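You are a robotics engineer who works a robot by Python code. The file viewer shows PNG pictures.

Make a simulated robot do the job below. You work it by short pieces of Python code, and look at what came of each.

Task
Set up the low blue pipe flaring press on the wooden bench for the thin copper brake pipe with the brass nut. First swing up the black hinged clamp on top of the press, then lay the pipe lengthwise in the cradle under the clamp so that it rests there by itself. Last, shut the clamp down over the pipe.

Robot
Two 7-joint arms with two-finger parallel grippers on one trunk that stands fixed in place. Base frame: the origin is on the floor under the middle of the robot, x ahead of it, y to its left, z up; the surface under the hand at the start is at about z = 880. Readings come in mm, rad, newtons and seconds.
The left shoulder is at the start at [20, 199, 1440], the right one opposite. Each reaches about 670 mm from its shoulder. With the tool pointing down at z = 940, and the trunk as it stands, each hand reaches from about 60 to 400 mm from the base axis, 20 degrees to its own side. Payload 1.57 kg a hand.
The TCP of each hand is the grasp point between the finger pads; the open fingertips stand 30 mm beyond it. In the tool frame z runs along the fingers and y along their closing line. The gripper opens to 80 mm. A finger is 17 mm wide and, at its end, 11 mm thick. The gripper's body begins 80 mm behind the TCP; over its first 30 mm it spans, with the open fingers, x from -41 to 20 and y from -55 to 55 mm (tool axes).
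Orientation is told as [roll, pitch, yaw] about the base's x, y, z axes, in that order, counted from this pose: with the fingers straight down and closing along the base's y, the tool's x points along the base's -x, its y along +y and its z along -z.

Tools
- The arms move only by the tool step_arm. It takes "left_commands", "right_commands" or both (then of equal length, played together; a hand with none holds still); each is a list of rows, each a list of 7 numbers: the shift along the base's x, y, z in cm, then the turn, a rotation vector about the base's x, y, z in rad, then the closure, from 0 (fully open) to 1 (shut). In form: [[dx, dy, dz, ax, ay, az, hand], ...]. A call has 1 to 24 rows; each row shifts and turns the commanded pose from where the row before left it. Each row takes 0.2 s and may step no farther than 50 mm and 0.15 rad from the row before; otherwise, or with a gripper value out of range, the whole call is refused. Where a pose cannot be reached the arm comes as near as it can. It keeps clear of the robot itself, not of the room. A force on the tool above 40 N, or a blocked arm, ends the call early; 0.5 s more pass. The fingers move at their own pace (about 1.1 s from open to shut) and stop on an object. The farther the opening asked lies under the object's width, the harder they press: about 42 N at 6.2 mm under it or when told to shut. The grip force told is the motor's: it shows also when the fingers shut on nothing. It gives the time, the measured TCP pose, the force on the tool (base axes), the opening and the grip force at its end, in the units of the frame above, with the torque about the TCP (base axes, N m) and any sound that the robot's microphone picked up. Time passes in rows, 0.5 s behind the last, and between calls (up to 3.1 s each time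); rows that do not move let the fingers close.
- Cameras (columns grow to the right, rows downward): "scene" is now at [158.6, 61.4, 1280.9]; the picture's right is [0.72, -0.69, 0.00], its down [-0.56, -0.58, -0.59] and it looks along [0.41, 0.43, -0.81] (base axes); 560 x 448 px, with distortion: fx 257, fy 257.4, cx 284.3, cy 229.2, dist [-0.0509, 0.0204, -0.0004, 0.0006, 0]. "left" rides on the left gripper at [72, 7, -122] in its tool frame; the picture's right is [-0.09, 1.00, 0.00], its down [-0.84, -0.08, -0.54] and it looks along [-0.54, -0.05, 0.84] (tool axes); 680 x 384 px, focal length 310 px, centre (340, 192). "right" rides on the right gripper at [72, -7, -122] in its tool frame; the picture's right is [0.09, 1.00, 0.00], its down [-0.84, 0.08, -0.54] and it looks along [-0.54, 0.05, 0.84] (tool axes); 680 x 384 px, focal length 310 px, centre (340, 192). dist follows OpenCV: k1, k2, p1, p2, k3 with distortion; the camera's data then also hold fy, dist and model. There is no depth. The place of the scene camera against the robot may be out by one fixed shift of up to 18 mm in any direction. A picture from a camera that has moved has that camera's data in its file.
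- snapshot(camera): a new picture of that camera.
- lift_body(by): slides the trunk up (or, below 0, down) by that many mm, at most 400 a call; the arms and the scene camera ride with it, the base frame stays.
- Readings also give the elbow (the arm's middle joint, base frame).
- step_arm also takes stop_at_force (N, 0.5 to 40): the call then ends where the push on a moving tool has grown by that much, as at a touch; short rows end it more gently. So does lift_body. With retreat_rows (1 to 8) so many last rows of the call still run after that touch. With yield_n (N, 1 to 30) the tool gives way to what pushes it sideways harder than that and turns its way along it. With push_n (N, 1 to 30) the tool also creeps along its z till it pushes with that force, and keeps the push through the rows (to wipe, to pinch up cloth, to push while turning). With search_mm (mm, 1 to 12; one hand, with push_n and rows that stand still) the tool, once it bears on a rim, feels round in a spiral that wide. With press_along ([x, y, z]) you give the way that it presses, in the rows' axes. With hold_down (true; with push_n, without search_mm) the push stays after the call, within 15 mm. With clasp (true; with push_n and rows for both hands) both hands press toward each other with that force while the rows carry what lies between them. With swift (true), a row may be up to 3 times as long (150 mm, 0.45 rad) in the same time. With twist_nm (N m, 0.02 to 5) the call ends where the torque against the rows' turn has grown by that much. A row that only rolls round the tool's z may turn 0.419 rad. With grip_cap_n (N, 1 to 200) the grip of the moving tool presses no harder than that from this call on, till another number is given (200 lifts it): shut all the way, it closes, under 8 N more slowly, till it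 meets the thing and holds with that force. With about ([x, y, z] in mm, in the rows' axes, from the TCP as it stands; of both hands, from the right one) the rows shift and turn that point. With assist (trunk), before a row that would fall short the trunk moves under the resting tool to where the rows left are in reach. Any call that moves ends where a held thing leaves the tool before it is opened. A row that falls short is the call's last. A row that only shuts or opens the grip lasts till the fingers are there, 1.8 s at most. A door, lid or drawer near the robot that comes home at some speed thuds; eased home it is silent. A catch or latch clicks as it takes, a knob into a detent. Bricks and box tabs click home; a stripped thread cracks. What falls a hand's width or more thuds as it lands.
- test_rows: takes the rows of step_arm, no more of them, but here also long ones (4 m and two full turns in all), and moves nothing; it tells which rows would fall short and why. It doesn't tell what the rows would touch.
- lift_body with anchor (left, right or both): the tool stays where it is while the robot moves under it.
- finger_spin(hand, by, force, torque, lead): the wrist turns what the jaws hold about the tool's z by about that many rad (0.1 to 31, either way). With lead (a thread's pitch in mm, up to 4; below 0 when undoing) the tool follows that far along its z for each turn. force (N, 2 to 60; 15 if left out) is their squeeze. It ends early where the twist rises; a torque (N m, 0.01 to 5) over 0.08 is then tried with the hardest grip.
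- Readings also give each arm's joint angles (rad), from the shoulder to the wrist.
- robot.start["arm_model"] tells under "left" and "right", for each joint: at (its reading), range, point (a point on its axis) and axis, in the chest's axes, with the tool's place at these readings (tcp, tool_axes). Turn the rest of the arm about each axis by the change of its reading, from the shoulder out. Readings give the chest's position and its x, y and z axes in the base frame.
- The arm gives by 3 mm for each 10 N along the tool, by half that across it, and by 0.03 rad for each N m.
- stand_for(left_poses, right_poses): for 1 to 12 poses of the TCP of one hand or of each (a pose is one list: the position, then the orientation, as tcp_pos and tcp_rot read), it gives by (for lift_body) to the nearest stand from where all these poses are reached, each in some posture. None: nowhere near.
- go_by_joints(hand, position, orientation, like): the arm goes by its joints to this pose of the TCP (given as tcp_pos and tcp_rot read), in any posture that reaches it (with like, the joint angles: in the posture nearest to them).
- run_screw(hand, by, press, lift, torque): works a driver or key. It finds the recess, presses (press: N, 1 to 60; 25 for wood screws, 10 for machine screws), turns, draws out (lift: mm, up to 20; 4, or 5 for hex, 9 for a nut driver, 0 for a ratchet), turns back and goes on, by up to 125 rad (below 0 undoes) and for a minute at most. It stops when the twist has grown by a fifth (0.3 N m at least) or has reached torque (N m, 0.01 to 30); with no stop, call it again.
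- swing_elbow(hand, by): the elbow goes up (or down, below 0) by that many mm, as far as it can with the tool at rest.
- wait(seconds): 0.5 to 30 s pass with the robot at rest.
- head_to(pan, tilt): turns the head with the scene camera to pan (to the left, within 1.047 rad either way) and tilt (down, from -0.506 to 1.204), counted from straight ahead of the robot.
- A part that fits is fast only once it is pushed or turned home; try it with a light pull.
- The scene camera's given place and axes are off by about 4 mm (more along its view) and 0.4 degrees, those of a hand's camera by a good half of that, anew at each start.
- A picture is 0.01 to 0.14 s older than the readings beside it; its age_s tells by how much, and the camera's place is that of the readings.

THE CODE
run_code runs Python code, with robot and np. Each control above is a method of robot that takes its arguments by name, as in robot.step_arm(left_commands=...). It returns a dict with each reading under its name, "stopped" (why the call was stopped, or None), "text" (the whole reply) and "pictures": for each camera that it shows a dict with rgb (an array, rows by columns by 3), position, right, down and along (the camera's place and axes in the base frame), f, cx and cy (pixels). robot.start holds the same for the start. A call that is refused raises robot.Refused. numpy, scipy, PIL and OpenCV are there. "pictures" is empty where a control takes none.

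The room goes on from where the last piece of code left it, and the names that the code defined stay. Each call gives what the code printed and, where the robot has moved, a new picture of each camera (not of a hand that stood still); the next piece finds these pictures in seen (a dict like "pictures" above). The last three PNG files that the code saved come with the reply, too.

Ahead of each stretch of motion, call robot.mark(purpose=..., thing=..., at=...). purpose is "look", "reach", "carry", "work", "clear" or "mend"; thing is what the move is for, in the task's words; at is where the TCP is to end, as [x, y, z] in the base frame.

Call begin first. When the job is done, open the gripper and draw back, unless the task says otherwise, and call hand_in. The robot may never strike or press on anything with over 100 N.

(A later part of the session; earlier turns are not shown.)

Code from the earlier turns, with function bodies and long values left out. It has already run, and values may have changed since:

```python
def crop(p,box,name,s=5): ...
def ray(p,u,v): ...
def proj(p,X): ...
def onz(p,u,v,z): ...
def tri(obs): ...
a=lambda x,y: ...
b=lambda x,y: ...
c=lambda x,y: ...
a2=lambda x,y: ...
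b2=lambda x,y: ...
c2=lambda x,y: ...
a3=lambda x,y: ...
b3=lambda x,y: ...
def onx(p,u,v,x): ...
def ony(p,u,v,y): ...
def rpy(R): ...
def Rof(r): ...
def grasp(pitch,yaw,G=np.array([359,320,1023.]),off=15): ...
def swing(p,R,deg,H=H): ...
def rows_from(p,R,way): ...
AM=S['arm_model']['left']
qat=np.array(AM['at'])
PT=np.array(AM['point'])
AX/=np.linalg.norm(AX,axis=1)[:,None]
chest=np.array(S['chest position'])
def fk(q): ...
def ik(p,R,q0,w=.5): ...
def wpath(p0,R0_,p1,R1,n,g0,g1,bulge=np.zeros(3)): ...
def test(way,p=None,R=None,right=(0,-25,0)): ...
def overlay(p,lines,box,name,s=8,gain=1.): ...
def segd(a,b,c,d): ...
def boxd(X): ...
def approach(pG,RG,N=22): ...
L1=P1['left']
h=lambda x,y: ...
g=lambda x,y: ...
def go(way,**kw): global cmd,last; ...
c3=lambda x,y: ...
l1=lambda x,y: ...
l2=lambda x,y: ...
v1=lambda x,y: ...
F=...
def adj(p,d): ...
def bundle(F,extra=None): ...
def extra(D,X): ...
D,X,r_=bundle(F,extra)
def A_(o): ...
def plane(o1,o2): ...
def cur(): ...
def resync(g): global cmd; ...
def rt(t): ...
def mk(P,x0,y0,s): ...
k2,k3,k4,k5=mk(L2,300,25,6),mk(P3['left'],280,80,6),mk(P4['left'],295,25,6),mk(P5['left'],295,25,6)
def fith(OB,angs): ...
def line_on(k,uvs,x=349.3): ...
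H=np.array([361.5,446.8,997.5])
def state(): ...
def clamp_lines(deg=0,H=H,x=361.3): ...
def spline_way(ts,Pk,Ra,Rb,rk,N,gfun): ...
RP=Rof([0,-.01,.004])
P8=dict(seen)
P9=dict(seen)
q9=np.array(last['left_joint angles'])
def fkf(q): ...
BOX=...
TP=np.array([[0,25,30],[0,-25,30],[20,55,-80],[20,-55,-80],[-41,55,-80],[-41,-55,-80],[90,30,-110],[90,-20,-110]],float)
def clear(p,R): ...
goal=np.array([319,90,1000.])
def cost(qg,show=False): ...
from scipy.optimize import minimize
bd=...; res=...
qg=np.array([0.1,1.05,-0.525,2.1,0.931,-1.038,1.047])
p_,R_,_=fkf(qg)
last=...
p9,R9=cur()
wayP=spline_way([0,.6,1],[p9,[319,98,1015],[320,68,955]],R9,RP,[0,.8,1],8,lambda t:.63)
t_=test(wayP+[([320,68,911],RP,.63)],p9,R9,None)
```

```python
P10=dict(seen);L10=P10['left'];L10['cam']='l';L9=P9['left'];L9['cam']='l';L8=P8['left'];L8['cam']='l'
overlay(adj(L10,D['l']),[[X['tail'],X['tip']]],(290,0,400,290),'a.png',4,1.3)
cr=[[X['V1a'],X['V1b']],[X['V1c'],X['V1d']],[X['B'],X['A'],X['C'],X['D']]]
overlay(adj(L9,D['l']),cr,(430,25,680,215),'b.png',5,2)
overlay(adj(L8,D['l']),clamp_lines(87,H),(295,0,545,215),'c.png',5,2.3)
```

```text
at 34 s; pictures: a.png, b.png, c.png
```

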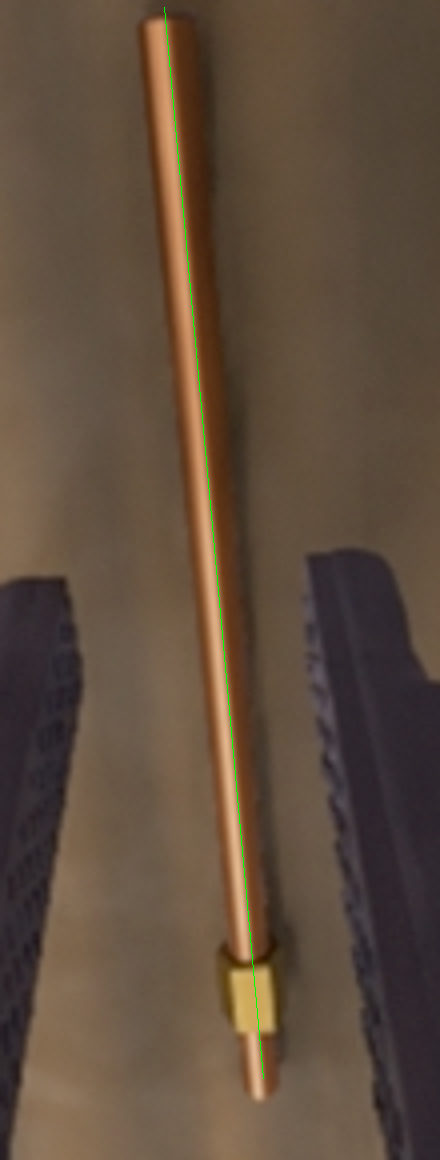

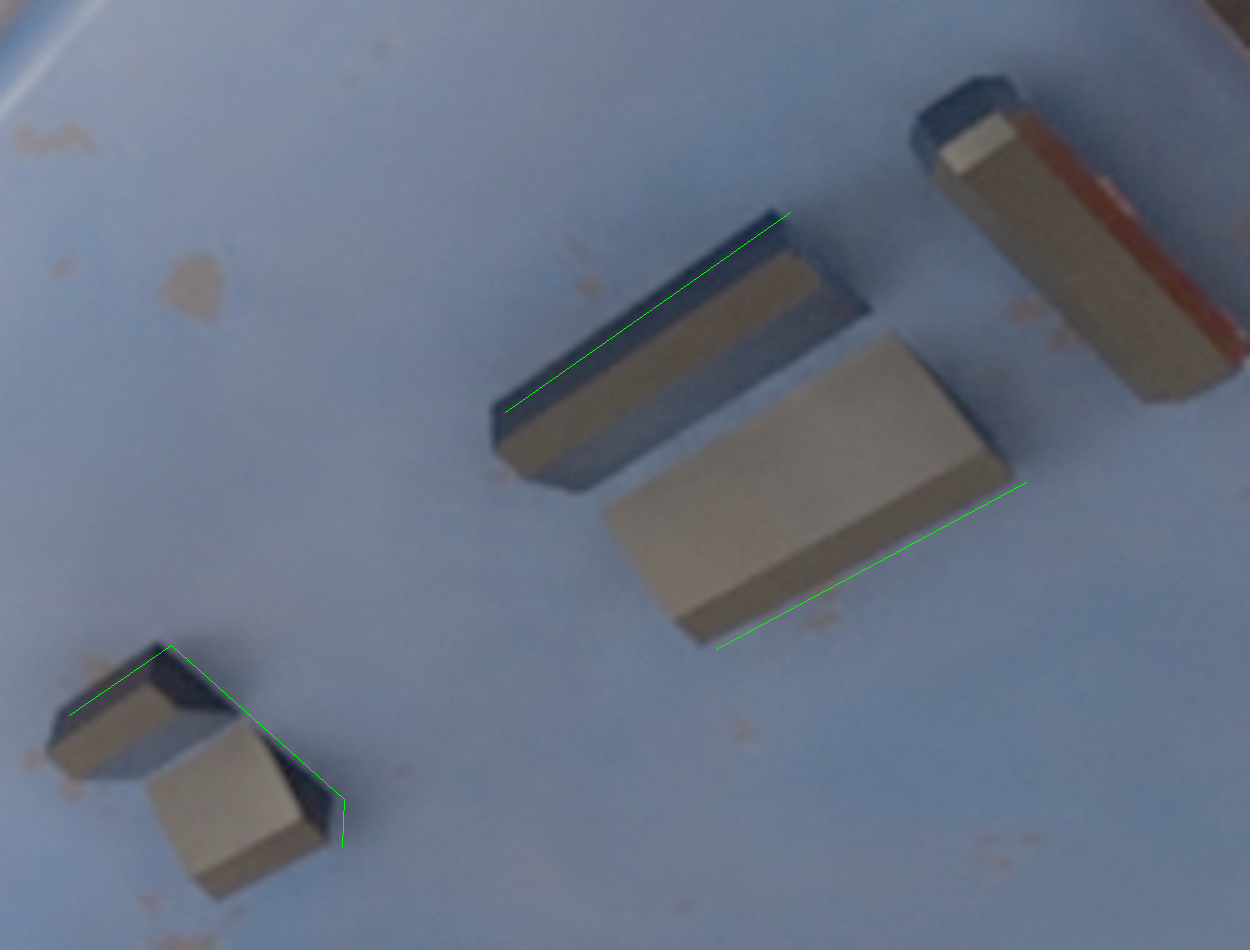

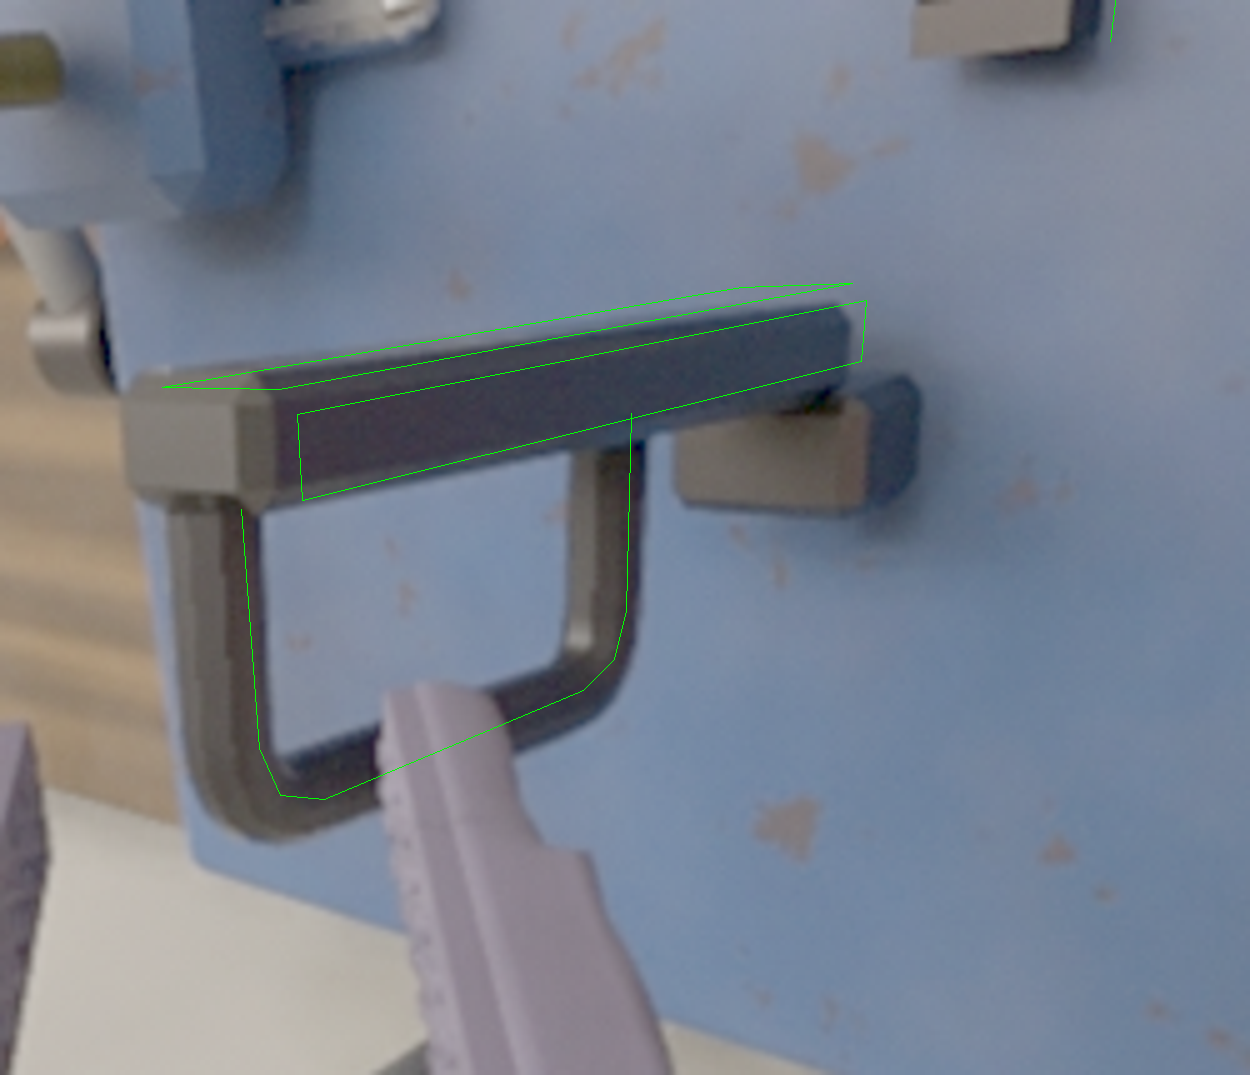

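```python
m9=lambda x,y:(L9,430+x/5-.5,25+y/5-.5)
m10=lambda x,y:(L10,290+x/4-.5,y/4-.5)
m8=lambda x,y:(L8,295+x/5-.5,y/5-.5)
F2={k:list(v) for k,v in F.items()}
F2['V1a'].append(m9(775,207));F2['V1b'].append(m9(492,405));F2['V1c'].append(m9(1016,474));F2['V1d'].append(m9(702,645))
F2['A'].append(m9(158,642));F2['C']+=[m9(333,797),m8(1099,40)];F2['D']+=[m9(328,841),m8(1068,46)];F2['E'].append(m9(148,682))
F2['spot1'].append(m9(196,288));F2['spotback'].append(m8(792,826))
F2['tail'].append(m10(167,18));F2['tip'].append(m10(261,1088));F2['nut'].append(m10(252,990))
F2['g1']=[v1(412,213),m9(872,312)];F2['g2']=[v1(474,208),m9(894,333)];F2['g3']=[v1(355,750),m9(580,492)];F2['g4']=[v1(414,745),m9(604,512)]
D2,X2,r_=bundle(F2,extra)
for k in D2: print(k,D2[k][:3],np.degrees(D2[k][3:]).round(2).tolist())
for n in X2: print(n,X2[n],[round(float(np.linalg.norm(proj(adj(p,D2[p['cam']]),X2[n])-[u,v])),1) for p,u,v in F2[n]])
D,X=D2,X2
print('stop +x face',onz(*A_(m9(911,140)),982),onz(*A_(v1(245,40)),993),onz(*A_(m9(935,178)),993),onz(*A_(m9(1145,400)),993))
print('ram tip',tri([A_(m8(440,5)),A_((L1,399,225.5)),A_(c(555,838))]),tri([k4(217,153),A_((L1,399,225.5))]))
print('pipe dia',onz(*A_(m10(140,30)),884),onz(*A_(m10(195,27)),884))
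```

```text
s [ 3.7 -0.  12.9] [0.39, -0.07, -0.58]
l [-1.   1.6 -3. ] [-0.06, 0.22, -0.23]
r [-1.8  0.5  0.3] [-0.28, -0.11, -0.16]
A [325.7 369.2 981. ] [0.5, 1.7, 0.1, 0.4, 0.1, 0.8]
B [347.3 369.8 981. ] [0.0, 0.0]
C [326.  409.1 980.9] [0.4, 1.3, 0.4, 0.5, 0.6]
D [325.8 409.3 992.9] [1.3, 0.5, 0.4, 0.6, 1.4, 0.6]
E [325.2 368.5 993. ] [0.6, 1.7, 0.4, 0.4, 0.5, 0.9]
spot1 [284.2 329.5 981. ] [0.4, 0.2, 0.3, 0.3, 0.2]
spot2 [437.1 343.6 981. ] [0.4, 0.3, 0.3, 0.1]
spotback [366.2 541.9 981. ] [0.5, 0.3, 0.4, 0.5]
V1a [235.  368.2 981. ] [0.1, 0.1, 0.1]
V1b [269.9 368.5 981.1] [0.3, 0.9, 0.5, 0.5]
V1c [235.  408.3 991.7] [0.2, 0.5, 0.7, 0.5]
V1d [269.7 408.5 992.3] [0.0, 0.0, 0.1, 0.1]
nut [421.3  67.6 890.9] [0.7, 0.3, 0.2, 0.5, 0.5, 0.8]
tip [452.1  68.  889.6] [0.4, 0.1, 0.6, 0.1, 0.5]
tail [252.2  66.7 885.7] [0.6, 0.7, 0.2, 0.1]
hingefoot1 [345.3 457.6 983.3] [0.3, 0.2]
hingetop1 [ 344.5  456.9 1002.6] [0.4, 0.3]
hingetop2 [ 344.5  470.3 1002.3] [0.2, 0.2]
hingefoot2 [344.9 470.9 983.8] [0.3, 0.2]
g1 [235.  385.5 982.3] [0.1, 0.0]
g2 [235.  389.8 981.5] [0.0, 0.0]
g3 [270.1 386.3 980.1] [0.0, 0.0]
g4 [269.6 390.3 980.9] [0.0, 0.0]
stop +x face [222.6 370.5 982. ] [223.1 371.2 993. ] [222.6 370.9 993. ] [222.4 406.7 993. ]
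ram tip (array([442.7, 389.6, 987. ]), [0.4, 0.3, 0.2]) (array([443.6, 390.1, 986.2]), [0.0, 0.0])
pipe dia [253.3  63.  884. ] [253.6  70.3 884. ]
at 34 s; pictures: none, as the robot has not moved
```

```python
pc,Rc=cur();cmd=(pc.copy(),Rc,.63)
tg=np.array([323.5,67.5,911.8])
robot.mark(purpose='reach',thing='copper brake pipe',at=[float(v) for v in tg])
go([(pc+(tg-pc)*s+np.array([(tg-pc)[0],0,0])*(min(1,1.6*s)-s),RP,.63+.1*s) for s in (.35,.65,.87,1)],stop_at_force=5);
```

```text
stopped: None | aim [323.5  67.5 911.8] [-0.0, -0.01, 0.004]
time: 36.8
left_tcp_pos: [325.1, 67.0, 911.7]
left_tcp_rot: [0.001, -0.013, 0.003]
left_wrist_force: [0.8, 0.1, -1.4]
left_ft_torque: [0.0, 0.01, -0.01]
left_grip_width: 20.7
left_gripper_force: 0.0
left_joint angles: [0.625, -0.07, -1.038, 0.545, 0.576, -1.019, 0.639]
left_elbow: [168.6, 162.4, 1255.8]
left joints allow a turn about the tool's z of: [3.665, -2.443]
chest position: [0.3, -0.1, 1439.4]
at 37 s; pictures: scene, left
```

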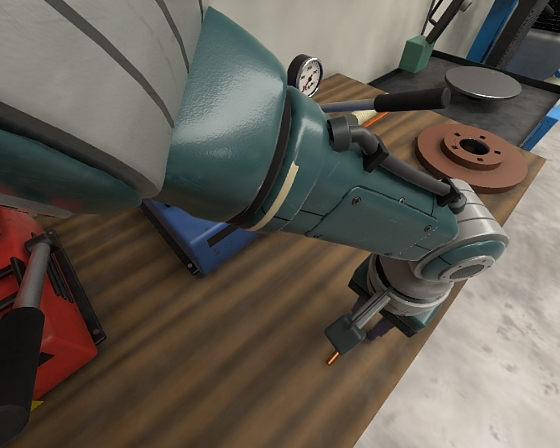

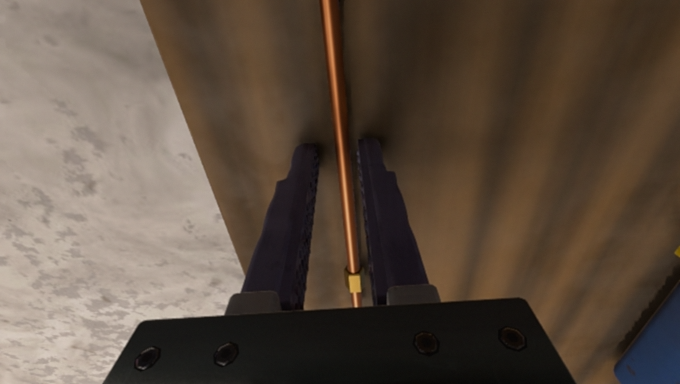

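```python
go([(cmd[0],RP,1)],grip_cap_n=20)
pGrip,RGrip=cur()
RQ=Rof([0,.007,0])
above=np.array([301,388.7,1040.])
wayC=spline_way([0,.15,.4,.62,.85,1],[cmd[0],[322,74,955],[315,165,1035],[307,290,1062],[301.5,378,1054],above],RP,RQ,[0,0,.3,.7,1,1],16,lambda t:1)
rows=rows_from(cmd[0],cmd[1],wayC);print(max(np.linalg.norm(r[:3]) for r in rows))
print(test(wayC+[([301,388.7,1011],RQ,1)],cmd[0],cmd[1],None))
```

```text
stopped: None | aim [323.5  67.5 911.8] [-0.0, -0.01, 0.004]
time: 38.4
left_tcp_pos: [324.9, 67.1, 911.6]
left_tcp_rot: [0.001, -0.013, 0.003]
left_wrist_force: [0.1, -1.1, 0.9]
left_mean force: [0.05, 0.04, -0.08]
left_ft_torque: [-0.03, -0.01, 0.02]
left_grip_width: 6.0
left_gripper_force: 38.1
left_joint angles: [0.623, -0.07, -1.038, 0.545, 0.576, -1.019, 0.639]
left_elbow: [168.6, 162.4, 1255.8]
left joints allow a turn about the tool's z of: [3.665, -2.443]
chest position: [0.3, -0.1, 1439.4]
3.931399883055134
every row is in reach
at 38 s; pictures: scene, left
```

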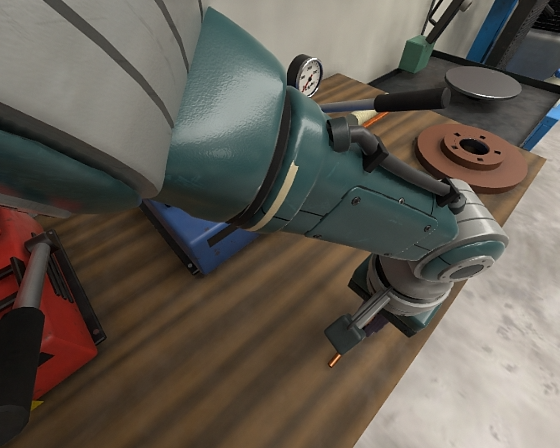

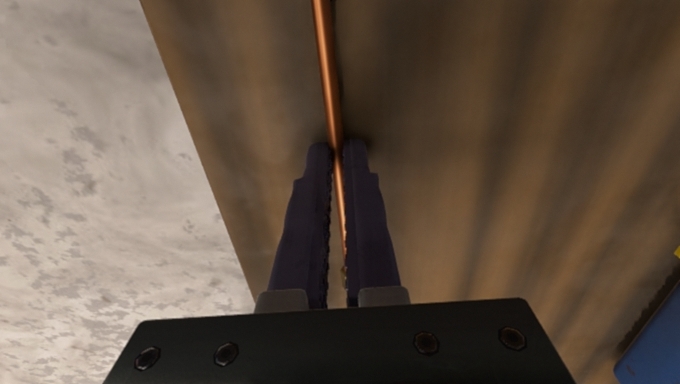

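```python
P11=dict(seen)
robot.mark(purpose='carry',thing='copper brake pipe',at=[301,388.7,1011])
go(wayC);
```

```text
stopped: None | aim [ 301.   388.7 1040. ] [-0.0, 0.007, -0.0]
time: 42.2
left_tcp_pos: [299.2, 388.5, 1041.5]
left_tcp_rot: [0.002, 0.01, 0.0]
left_wrist_force: [-0.2, 0.5, -0.3]
left_ft_torque: [-0.02, -0.02, 0.02]
left_grip_width: 6.0
left_gripper_force: 37.8
left_joint angles: [0.405, 1.033, -0.674, 1.374, 1.114, -1.306, 0.154]
left_elbow: [91.6, 394.4, 1324.0]
left joints allow a turn about the tool's z of: [3.142, -4.189]
chest position: [-0.2, -0.9, 1439.7]
at 42 s; pictures: scene, left
```

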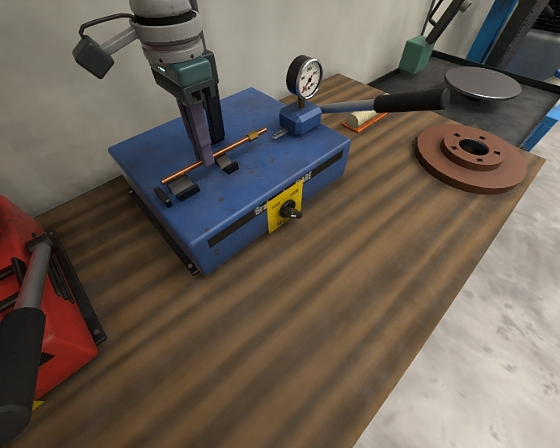

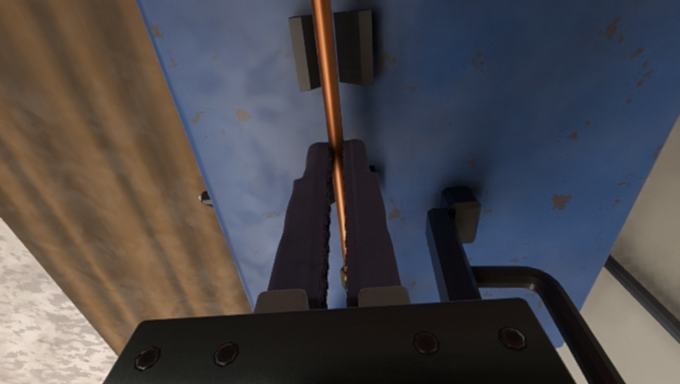

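```python
P12=dict(seen);P12['left']['cam']='l';P12['scene']['cam']='s'
cr=[[X['V1a'],X['V1b']],[X['V1c'],X['V1d']],[X['B'],X['A'],X['C'],X['D']],[X['g1'],X['g3']],[X['g2'],X['g4']]]
pl=[[[226,388.5,1015.5],[426,388.5,1015.5]]]
overlay(adj(P12['scene'],D['s']),cr+pl,(145,110,295,215),'a.png',9,1.4)
overlay(adj(P12['left'],D['l']),cr+pl,(270,0,410,300),'b.png',4,1.7)
```

```text
at 42 s; pictures: a.png, b.png
```

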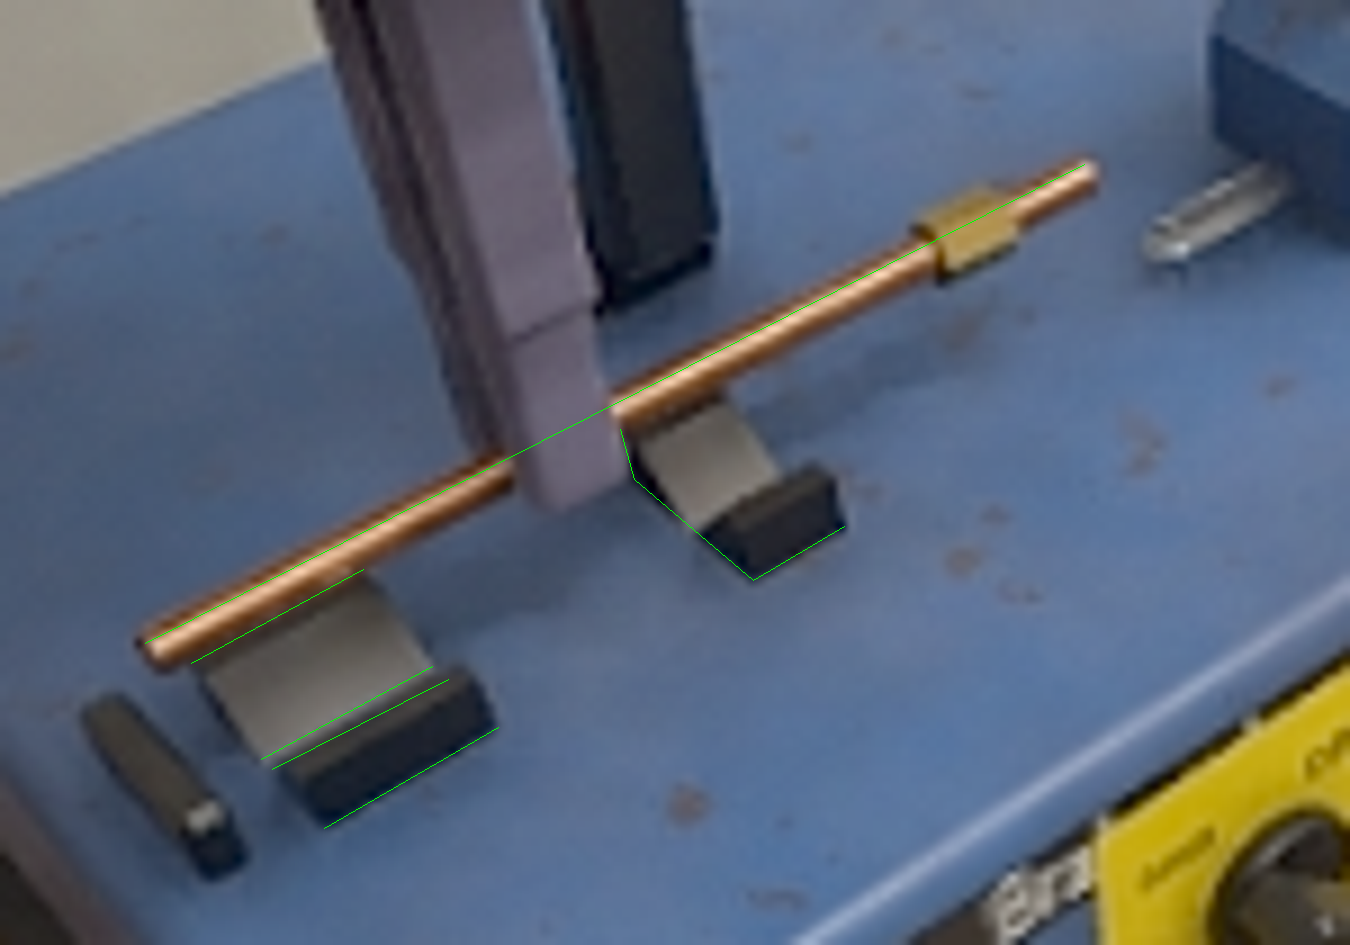

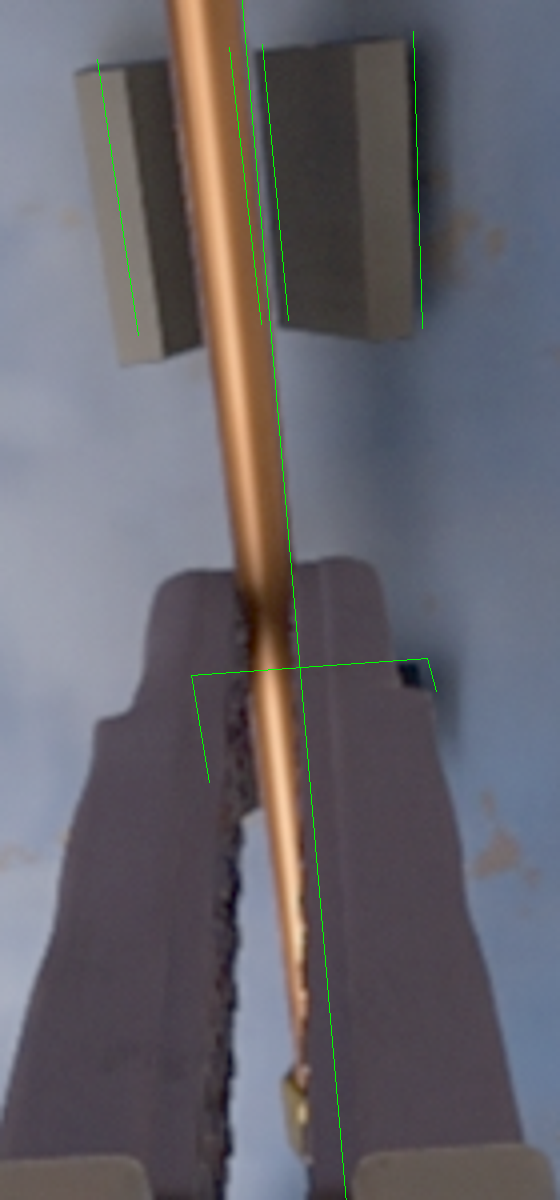

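```python
k12=mk(P12['left'],270,0,4)
pp=[onz(*k12(*uv),1015) for uv in[(205,5),(264,560),(287,880)]]
vv=[onz(*k12(*uv),993) for uv in[(77,72),(406,38),(120,365),(413,337)]]
print(pp,vv)
dy=np.mean([v[1] for v in vv])-np.mean([p[1] for p in pp[:2]]);print(dy)
print('tail',ony(adj(P12['scene'],D['s']),145+150/9-.5,110+650/9-.5,386.5),'tip',ony(adj(P12['scene'],D['s']),145+1092/9-.5,110+171/9-.5,387.5))
pc,Rc=cur();cmd=(pc.copy(),Rc,1)
tg=np.array([299.8,pc[1]+np.clip(dy,0,3),1010.5])
RQ=Rof([0,.007,0.002])
robot.mark(purpose='carry',thing='copper brake pipe',at=[float(v) for v in tg])
go([([tg[0],tg[1],z],RQ,1) for z in (1030,1021,1017,1015,1013.5,1012.5,1011.5,1010.5)],stop_at_force=3);
```

```text
[array([ 229.9,  384.6, 1015. ]), array([ 291.9,  385. , 1015. ]), array([ 344.4,  383.7, 1015. ])] [array([235.7, 367.1, 993. ]), array([235.5, 407.3, 993. ]), array([270.9, 366.9, 993. ]), array([270.6, 407.1, 993. ])]
2.2773669355019024
tail [ 225.7  386.5 1015.5] tip [ 426.9  387.5 1014.1]
stopped: stopped in row 6 (left hand): the force on the tool changed by as much as was asked; the commanded pose now lies on the row's line, as far along as the tool got | aim [ 299.8  390.8 1010.5] [0.0, 0.007, 0.002]
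time: 44.4
left_tcp_pos: [303.7, 391.4, 1014.7]
left_tcp_rot: [-0.001, 0.005, 0.0]
left_wrist_force: [0.0, 0.4, 0.3]
left_ft_torque: [-0.02, 0.02, 0.0]
left_grip_width: 6.0
left_gripper_force: 37.9
left_joint angles: [0.414, 0.958, -0.691, 1.232, 1.084, -1.236, 0.082]
left_elbow: [99.6, 386.5, 1308.9]
left joints allow a turn about the tool's z of: [3.142, -4.189]
chest position: [-0.2, -0.9, 1439.6]
stopped in row 6 (left hand): the force on the tool changed by as much as was asked; the commanded pose now lies on the row's line, as far along as the tool got
at 44 s; pictures: scene, left
```

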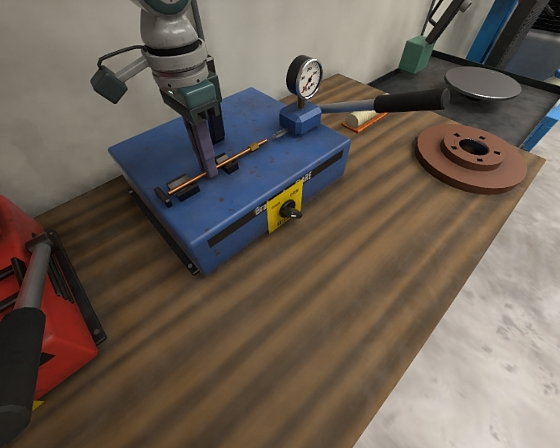

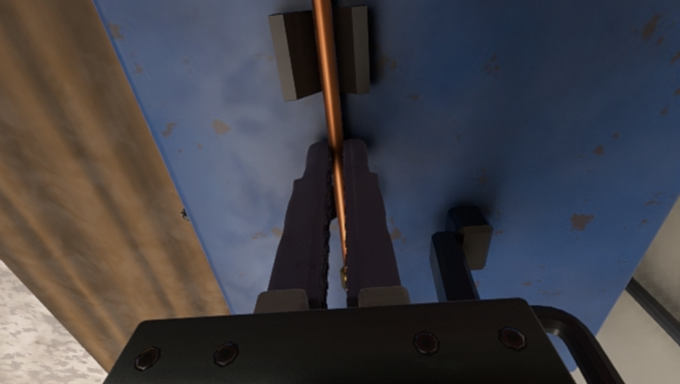

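```python
P13=dict(seen)
pl=[[[226,388.5,986],[426,389.5,986]]]
overlay(adj(P13['scene'],D['s']),cr+pl,(145,110,295,215),'a.png',9,1.4)
overlay(adj(P13['left'],D['l']),[],(250,0,410,200),'b.png',5,1.7)
```

```text
at 44 s; pictures: a.png, b.png
```

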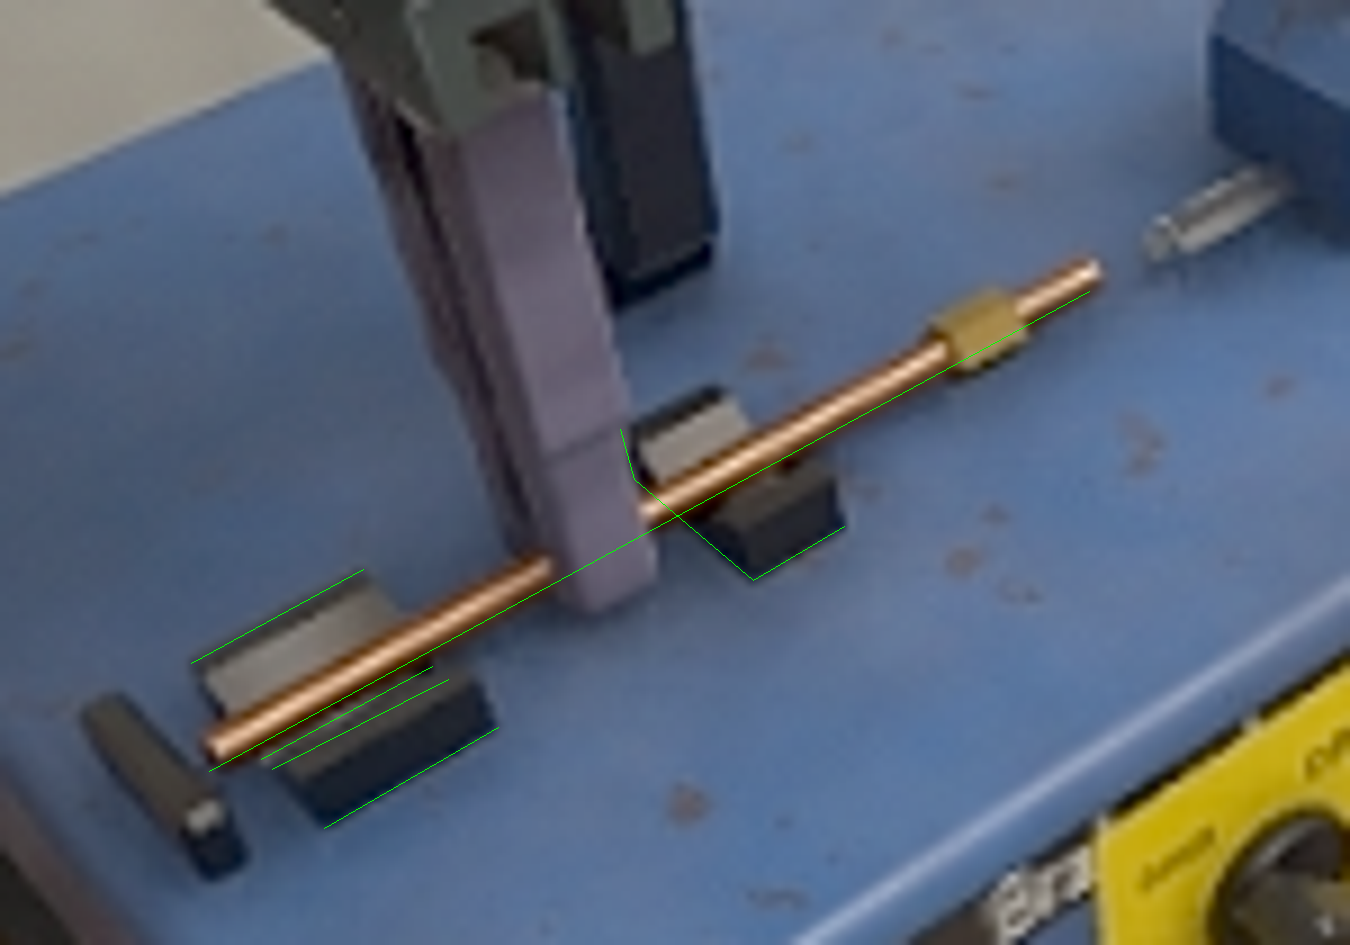

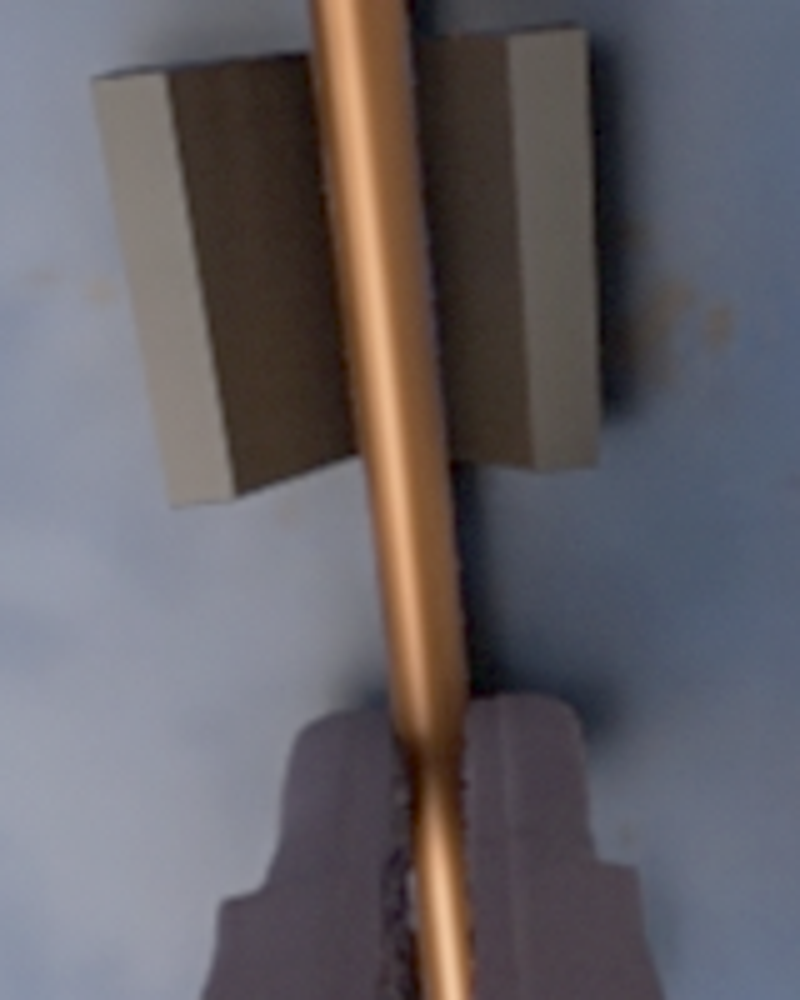

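```python
pc,Rc=cur();cmd=(pc.copy(),Rc,1)
go([(pc+[-2,-1.3,-1],Rc,1),(pc+[-2.5,-1.3,-2.6],Rc,1)],stop_at_force=3)
pc,Rc=cur();cmd=(pc.copy(),Rc,1)
robot.mark(purpose='clear',thing='copper brake pipe',at=[float(v) for v in pc+[-6,0,50]])
go([(pc,Rc,.7),(pc+[0,0,8],Rc,.68),(pc+[-2,0,26],Rc,.62),(pc+[-6,0,50],Rc,.55)]);
```

```text
stopped: None | aim [ 301.2  390.1 1012.1] [-0.001, 0.005, 0.0]
time: 45.1
left_tcp_pos: [301.1, 389.6, 1012.9]
left_tcp_rot: [0.001, 0.0, 0.004]
left_wrist_force: [0.5, 0.9, 1.1]
left_ft_torque: [0.02, -0.14, 0.0]
left_grip_width: 6.0
left_gripper_force: 37.8
left_joint angles: [0.394, 0.963, -0.691, 1.255, 1.079, -1.222, 0.101]
left_elbow: [98.2, 386.4, 1309.9]
left joints allow a turn about the tool's z of: [3.142, -4.189]
chest position: [-0.1, -0.8, 1439.7]
stopped: None | aim [ 295.1  389.6 1062.9] [0.001, 0.0, 0.004]
time: 47.0
left_tcp_pos: [293.0, 389.6, 1062.0]
left_tcp_rot: [-0.002, 0.004, 0.004]
left_wrist_force: [-0.4, 0.6, 0.0]
left_ft_torque: [-0.04, -0.06, 0.0]
left_grip_width: 36.3
left_gripper_force: 0.0
left_joint angles: [0.36, 1.117, -0.632, 1.492, 1.157, -1.326, 0.197]
left_elbow: [81.6, 409.3, 1336.9]
left joints allow a turn about the tool's z of: [3.142, -4.363]
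chest position: [-0.2, -0.9, 1439.6]
at 47 s; pictures: scene, left
```

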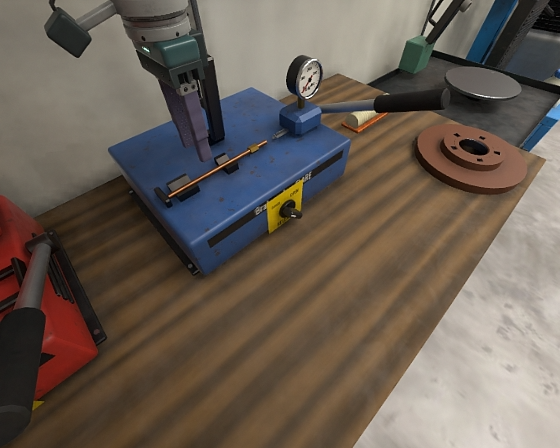

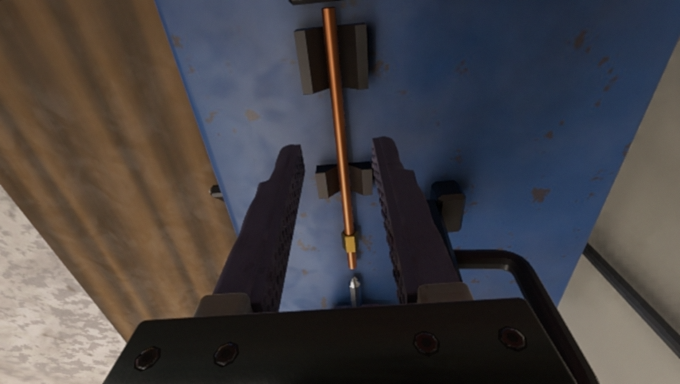

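```python
P14=dict(seen)
H=np.array([361.5,448.5,999.])
GP=np.array([361.6,319.6,1019.7])
pc,Rc=cur();cmd=(pc.copy(),Rc,.55)
HP=np.array([[x,y,z] for x in(-9,9) for y in(-32,-18,18,32) for z in(30,10,-10,-40,-70)]+[[x,y,z] for x in(-41,20) for y in(-55,0,55) for z in(-80,-110,-150)],float)
def dclamp(p,R):
    Xs=p+HP@R.T;return np.linalg.norm(np.maximum(np.maximum(np.array([349,434,980])-Xs,Xs-np.array([374,497,1137])),0),axis=1).min()
pG,RG=grasp(2,44,GP,14)
pU,RU=swing(pG,RG,88,H);zU=RU[:,2];print(pU,rpy(RU).tolist())
wayU=spline_way([0,.35,.7,.86,1],[pc,[293,415,1122],pU-44*zU+[-6,-6,-8],pU-24*zU,pU],Rc,RU,[0,.42,.9,1,1],17,lambda t:.55)
rows=rows_from(pc,Rc,wayU);print(max(np.linalg.norm(r[3:6]) for r in rows),max(np.linalg.norm(r[:3]) for r in rows))
print([round(dclamp(w[0],w[1])) for w in wayU])
print(test(wayU+[(*swing(pG,RG,t,H),1) for t in (75,62,50,37,25,12,0)],pc,Rc,None))
print(test(wayU[::2]+[(*swing(pG,RG,t,H),1) for t in range(84,-1,-6)],pc,Rc,None))
```

```text
[ 351.5  464.8 1138.3] [-0.8022795011622692, -0.01064997900463771, 1.5456876678430265]
0.15466552819681392 1.2787450096664352
[28, 42, 51, 50, 50, 44, 35, 24, 10, 12, 13, 14, 13, 10, 3, 0, 0]
left hand would fall short: row 19, 20, 21, 22, 23, 24 (row 19: the arm would meet the robot's body; short by 28.0 mm and 0.192 rad; another posture of the arm reaches the last pose; with assist the robot looks for a place from which the rows are in reach)
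left hand would fall short: row 12, 13, 14, 15, 16, 17, 18, 19, 20, 21, 22, 23, 24 (row 12: the arm would meet the robot's body; short by 6.0 mm and 0.035 rad; another posture of the arm reaches the last pose; with assist the robot looks for a place from which the rows are in reach)
at 47 s; pictures: scene
```

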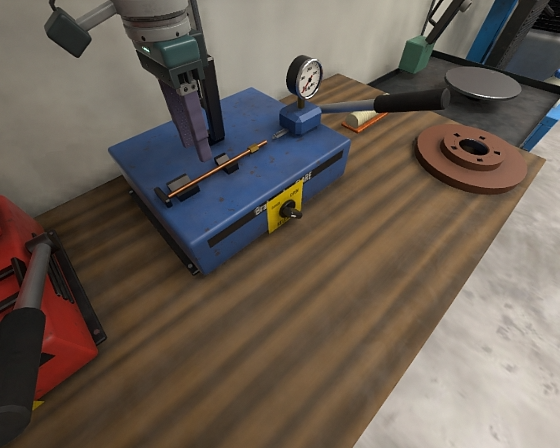

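```python
import re
def short(t): return 'OK' if t.startswith('every') else t[28:120]
for pitch,yaw in [(2,44),(10,44),(18,44),(10,55),(20,55),(2,32),(10,32),(20,32),(25,45)]:
    pG_,RG_=grasp(pitch,yaw,GP,14);pU_,RU_=swing(pG_,RG_,88,H);z_=RU_[:,2]
    w=spline_way([0,.35,.7,.86,1],[pc,[293,415,1122],pU_-44*z_+[-6,-6,-8],pU_-24*z_,pU_],Rc,RU_,[0,.42,.9,1,1],9,lambda t:.55)
    print(pitch,yaw,short(test(w+[(*swing(pG_,RG_,t,H),1) for t in range(84,-1,-6)],pc,Rc,None)))
qn=np.array(last['left_joint angles'])
preU=pU-42*zU
for seed in ([-0.735,1.079,0.63,1.627,1.606,-0.705,1.059],[-.3,1.,0.,1.63,1.2,-.7,1.2],[-.5,.9,.6,1.63,1.3,-.9,1.0],[0,1.15,-.3,1.63,1.4,-.7,1.0]):
    qg,e=ik(preU,RU,np.array(seed));print(np.round(qg,2).tolist(),round(e,1),fkf(qg)[2][3])
    print('   ',[(fkf(qn+(qg-qn)*s)[0].round().tolist(),round(dclamp(*fkf(qn+(qg-qn)*s)[:2]))) for s in np.linspace(0,1,7)])
```

```text
2 44 row 12, 13, 14, 15, 16, 17, 18, 19, 20, 21, 22, 23, 24 (row 12: the arm would meet the robot
10 44 OK
18 44 OK
10 55 OK
20 55 OK
2 32 OK
10 32 OK
20 32 OK
25 45 OK
[-0.78, 1.03, 0.66, 1.76, 1.35, -0.68, 1.3] 0.0 [ -42.1  411.9 1347.6]
    [([293.0, 389.0, 1063.0], 15), ([303.0, 376.0, 1062.0], 29), ([312.0, 375.0, 1069.0], 37), ([319.0, 386.0, 1083.0], 41), ([323.0, 406.0, 1104.0], 25), ([324.0, 434.0, 1132.0], 0), ([321.0, 465.0, 1167.0], 18)]
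[-0.59, 0.89, 0.66, 1.76, 1.26, -0.85, 1.23] 0.0 [ -39.8  395.2 1315. ]
    [([293.0, 389.0, 1063.0], 15), ([310.0, 371.0, 1066.0], 22), ([324.0, 365.0, 1076.0], 34), ([333.0, 372.0, 1091.0], 41), ([337.0, 393.0, 1111.0], 27), ([333.0, 426.0, 1136.0], 6), ([321.0, 465.0, 1167.0], 18)]
[-0.53, 0.84, 0.67, 1.76, 1.22, -0.92, 1.2] 0.0 [ -36.9  388.  1303.1]
    [([293.0, 389.0, 1063.0], 15), ([313.0, 369.0, 1068.0], 19), ([328.0, 361.0, 1079.0], 30), ([338.0, 368.0, 1095.0], 43), ([342.0, 389.0, 1114.0], 28), ([336.0, 423.0, 1138.0], 5), ([321.0, 465.0, 1167.0], 18)]
[-0.57, 0.87, 0.67, 1.76, 1.24, -0.88, 1.22] 0.0 [ -38.7  392.3 1310.1]
    [([293.0, 389.0, 1063.0], 15), ([311.0, 370.0, 1067.0], 21), ([325.0, 363.0, 1077.0], 32), ([335.0, 371.0, 1093.0], 42), ([339.0, 392.0, 1112.0], 27), ([334.0, 424.0, 1137.0], 7), ([321.0, 465.0, 1167.0], 18)]
at 47 s; pictures: scene
```

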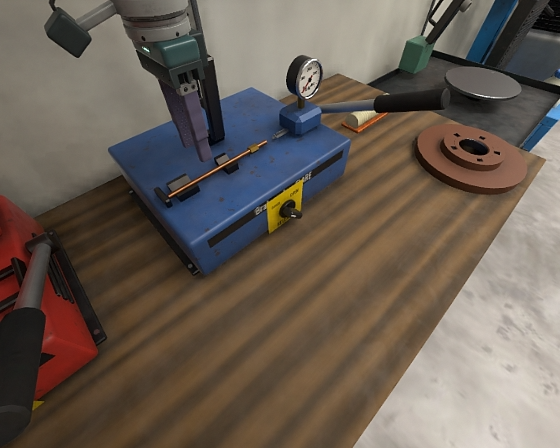

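```python
GP=np.array([361.6,319.6,1020.7])
pG,RG=grasp(13,44,GP,14)
pU,RU=swing(pG,RG,88,H);zU=RU[:,2]
wayU=spline_way([0,.4,.8,1],[pc,[290,415,1124],pU-46*zU+[-8,-6,-6],pU-22*zU],Rc,RU,[0,.42,.92,1],17,lambda t:.55)
rows=rows_from(pc,Rc,wayU);print(max(np.linalg.norm(r[3:6]) for r in rows),[round(dclamp(w[0],w[1])) for w in wayU])
t_=test(wayU+[(pU,RU,.55)]+[(*swing(pG,RG,t,H),1) for t in (75,60,45,30,15,0)],pc,Rc,None);print(t_)
if t_.startswith('every') and max(np.linalg.norm(r[3:6]) for r in rows)<.15 and min(dclamp(w[0],w[1]) for w in wayU[:14])>8:
    robot.mark(purpose='reach',thing='black hinged clamp',at=[float(v) for v in pU])
    go(wayU)
```

```text
0.1416696875328535 [27, 38, 48, 55, 54, 53, 48, 39, 27, 14, 15, 16, 17, 17, 16, 11, 3]
every row is in reach
stopped: None | aim [ 336.4  472.9 1153.2] [-0.81, 0.122, 1.407]
time: 51.1
left_tcp_pos: [338.1, 472.7, 1153.1]
left_tcp_rot: [-0.808, 0.117, 1.404]
left_wrist_force: [0.5, 0.0, -0.1]
left_ft_torque: [-0.04, 0.0, 0.02]
left_grip_width: 36.3
left_gripper_force: 0.1
left_joint angles: [1.3, 1.628, -1.969, 1.396, 2.88, -0.442, 0.208]
left_elbow: [28.1, 438.9, 1427.5]
left joints allow a turn about the tool's z of: [3.316, -2.793]
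chest position: [-0.2, -0.9, 1439.7]
at 51 s; pictures: scene, left
```

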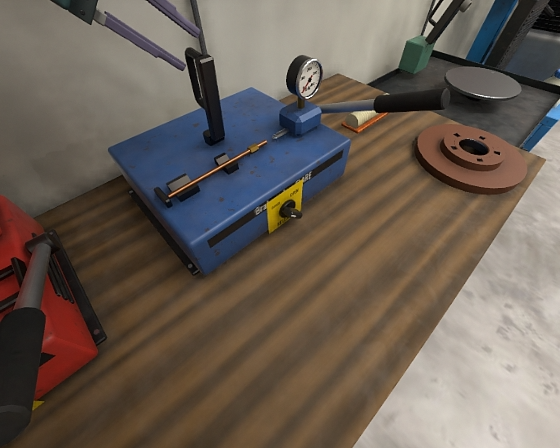

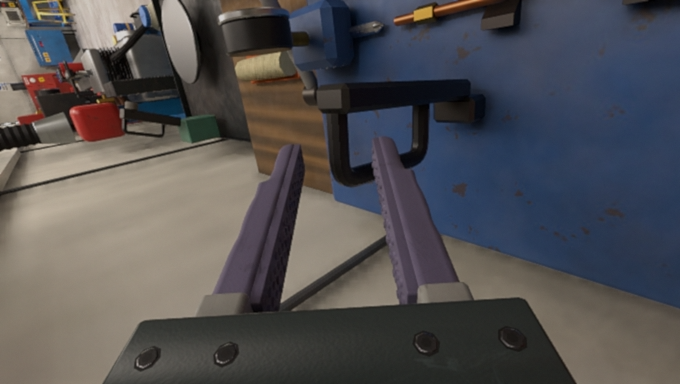

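```python
P15=dict(seen)
pc,Rc=cur();cmd=(pc.copy(),Rc,.55)
ins=[(pU-10*zU,RU,.55),(pU,RU,.55)]
for step in(4,5,6):
    print(step,test(ins+[(*swing(pG,RG,t,H),1) for t in list(np.arange(88-step,0,-step))+[0]],pc,Rc,None))
q=np.array(last['left_joint angles'])
for t in range(88,-1,-2):
    p_,R_=swing(pG,RG,t,H);q,e=ik(p_,R_,q)
    if t%8==0: print(t,np.round(q,2).tolist(),round(e,1),fkf(q)[2][3])
overlay(adj(P15['left'],D['l']),clamp_lines(88,H),(270,0,520,215),'a.png',5,2.)
```

```text
4 left hand would fall short: row 2, 5 (row 2: joint 3, 5 at its end (1 is at the shoulder); short by 11.0 mm and 0.0 rad; another posture of the arm reaches the last pose; with assist the robot looks for a place from which the rows are in reach)
5 left hand would fall short: row 2 (row 2: joint 3, 5 at its end (1 is at the shoulder); short by 11.0 mm and 0.0 rad; another posture of the arm reaches the last pose; with assist the robot looks for a place from which the rows are in reach)
6 left hand would fall short: row 2 (row 2: joint 3, 5 at its end (1 is at the shoulder); short by 11.0 mm and 0.0 rad; another posture of the arm reaches the last pose; with assist the robot looks for a place from which the rows are in reach)
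88 [0.01, 1.52, -0.67, 1.32, 2.86, -0.44, 0.21] 0.1 [  41.  437. 1413.]
80 [0.14, 1.61, -0.86, 1.57, 2.68, -0.15, 0.36] 0.0 [  38.7  438.6 1432.2]
72 [-0.6, 1.78, -0.28, 1.76, 2.59, 0.18, 0.52] 0.0 [  64.8  434.5 1460.8]
64 [-0.86, 1.96, -0.16, 1.91, 2.74, 0.49, 0.45] 0.0 [ 102.   422.2 1477.4]
56 [-1.06, 2.14, -0.07, 2.0, 2.86, 0.77, 0.42] 0.0 [ 144.1  401.4 1479.9]
48 [-1.15, 2.32, -0.12, 2.06, 2.86, 0.97, 0.52] 20.9 [ 178.   375.7 1482.3]
40 [-1.15, 2.15, -0.04, 2.12, 2.86, 1.06, 0.21] 51.3 [ 149.6  399.7 1469.5]
32 [-1.15, 2.06, 0.0, 2.18, 2.86, 1.14, -0.0] 81.2 [ 133.4  410.1 1462.3]
24 [-1.15, 2.01, 0.02, 2.21, 2.86, 1.2, -0.16] 111.3 [ 124.7  414.9 1458.4]
16 [-1.15, 1.99, 0.02, 2.24, 2.86, 1.26, -0.29] 141.7 [ 120.4  417.1 1456.5]
8 [-1.15, 1.98, 0.02, 2.25, 2.86, 1.3, -0.41] 172.0 [ 118.8  417.9 1455.8]
0 [-1.15, 1.98, 0.02, 2.25, 2.86, 1.34, -0.51] 202.1 [ 119.   417.7 1455.9]
at 51 s; pictures: scene, a.png
```

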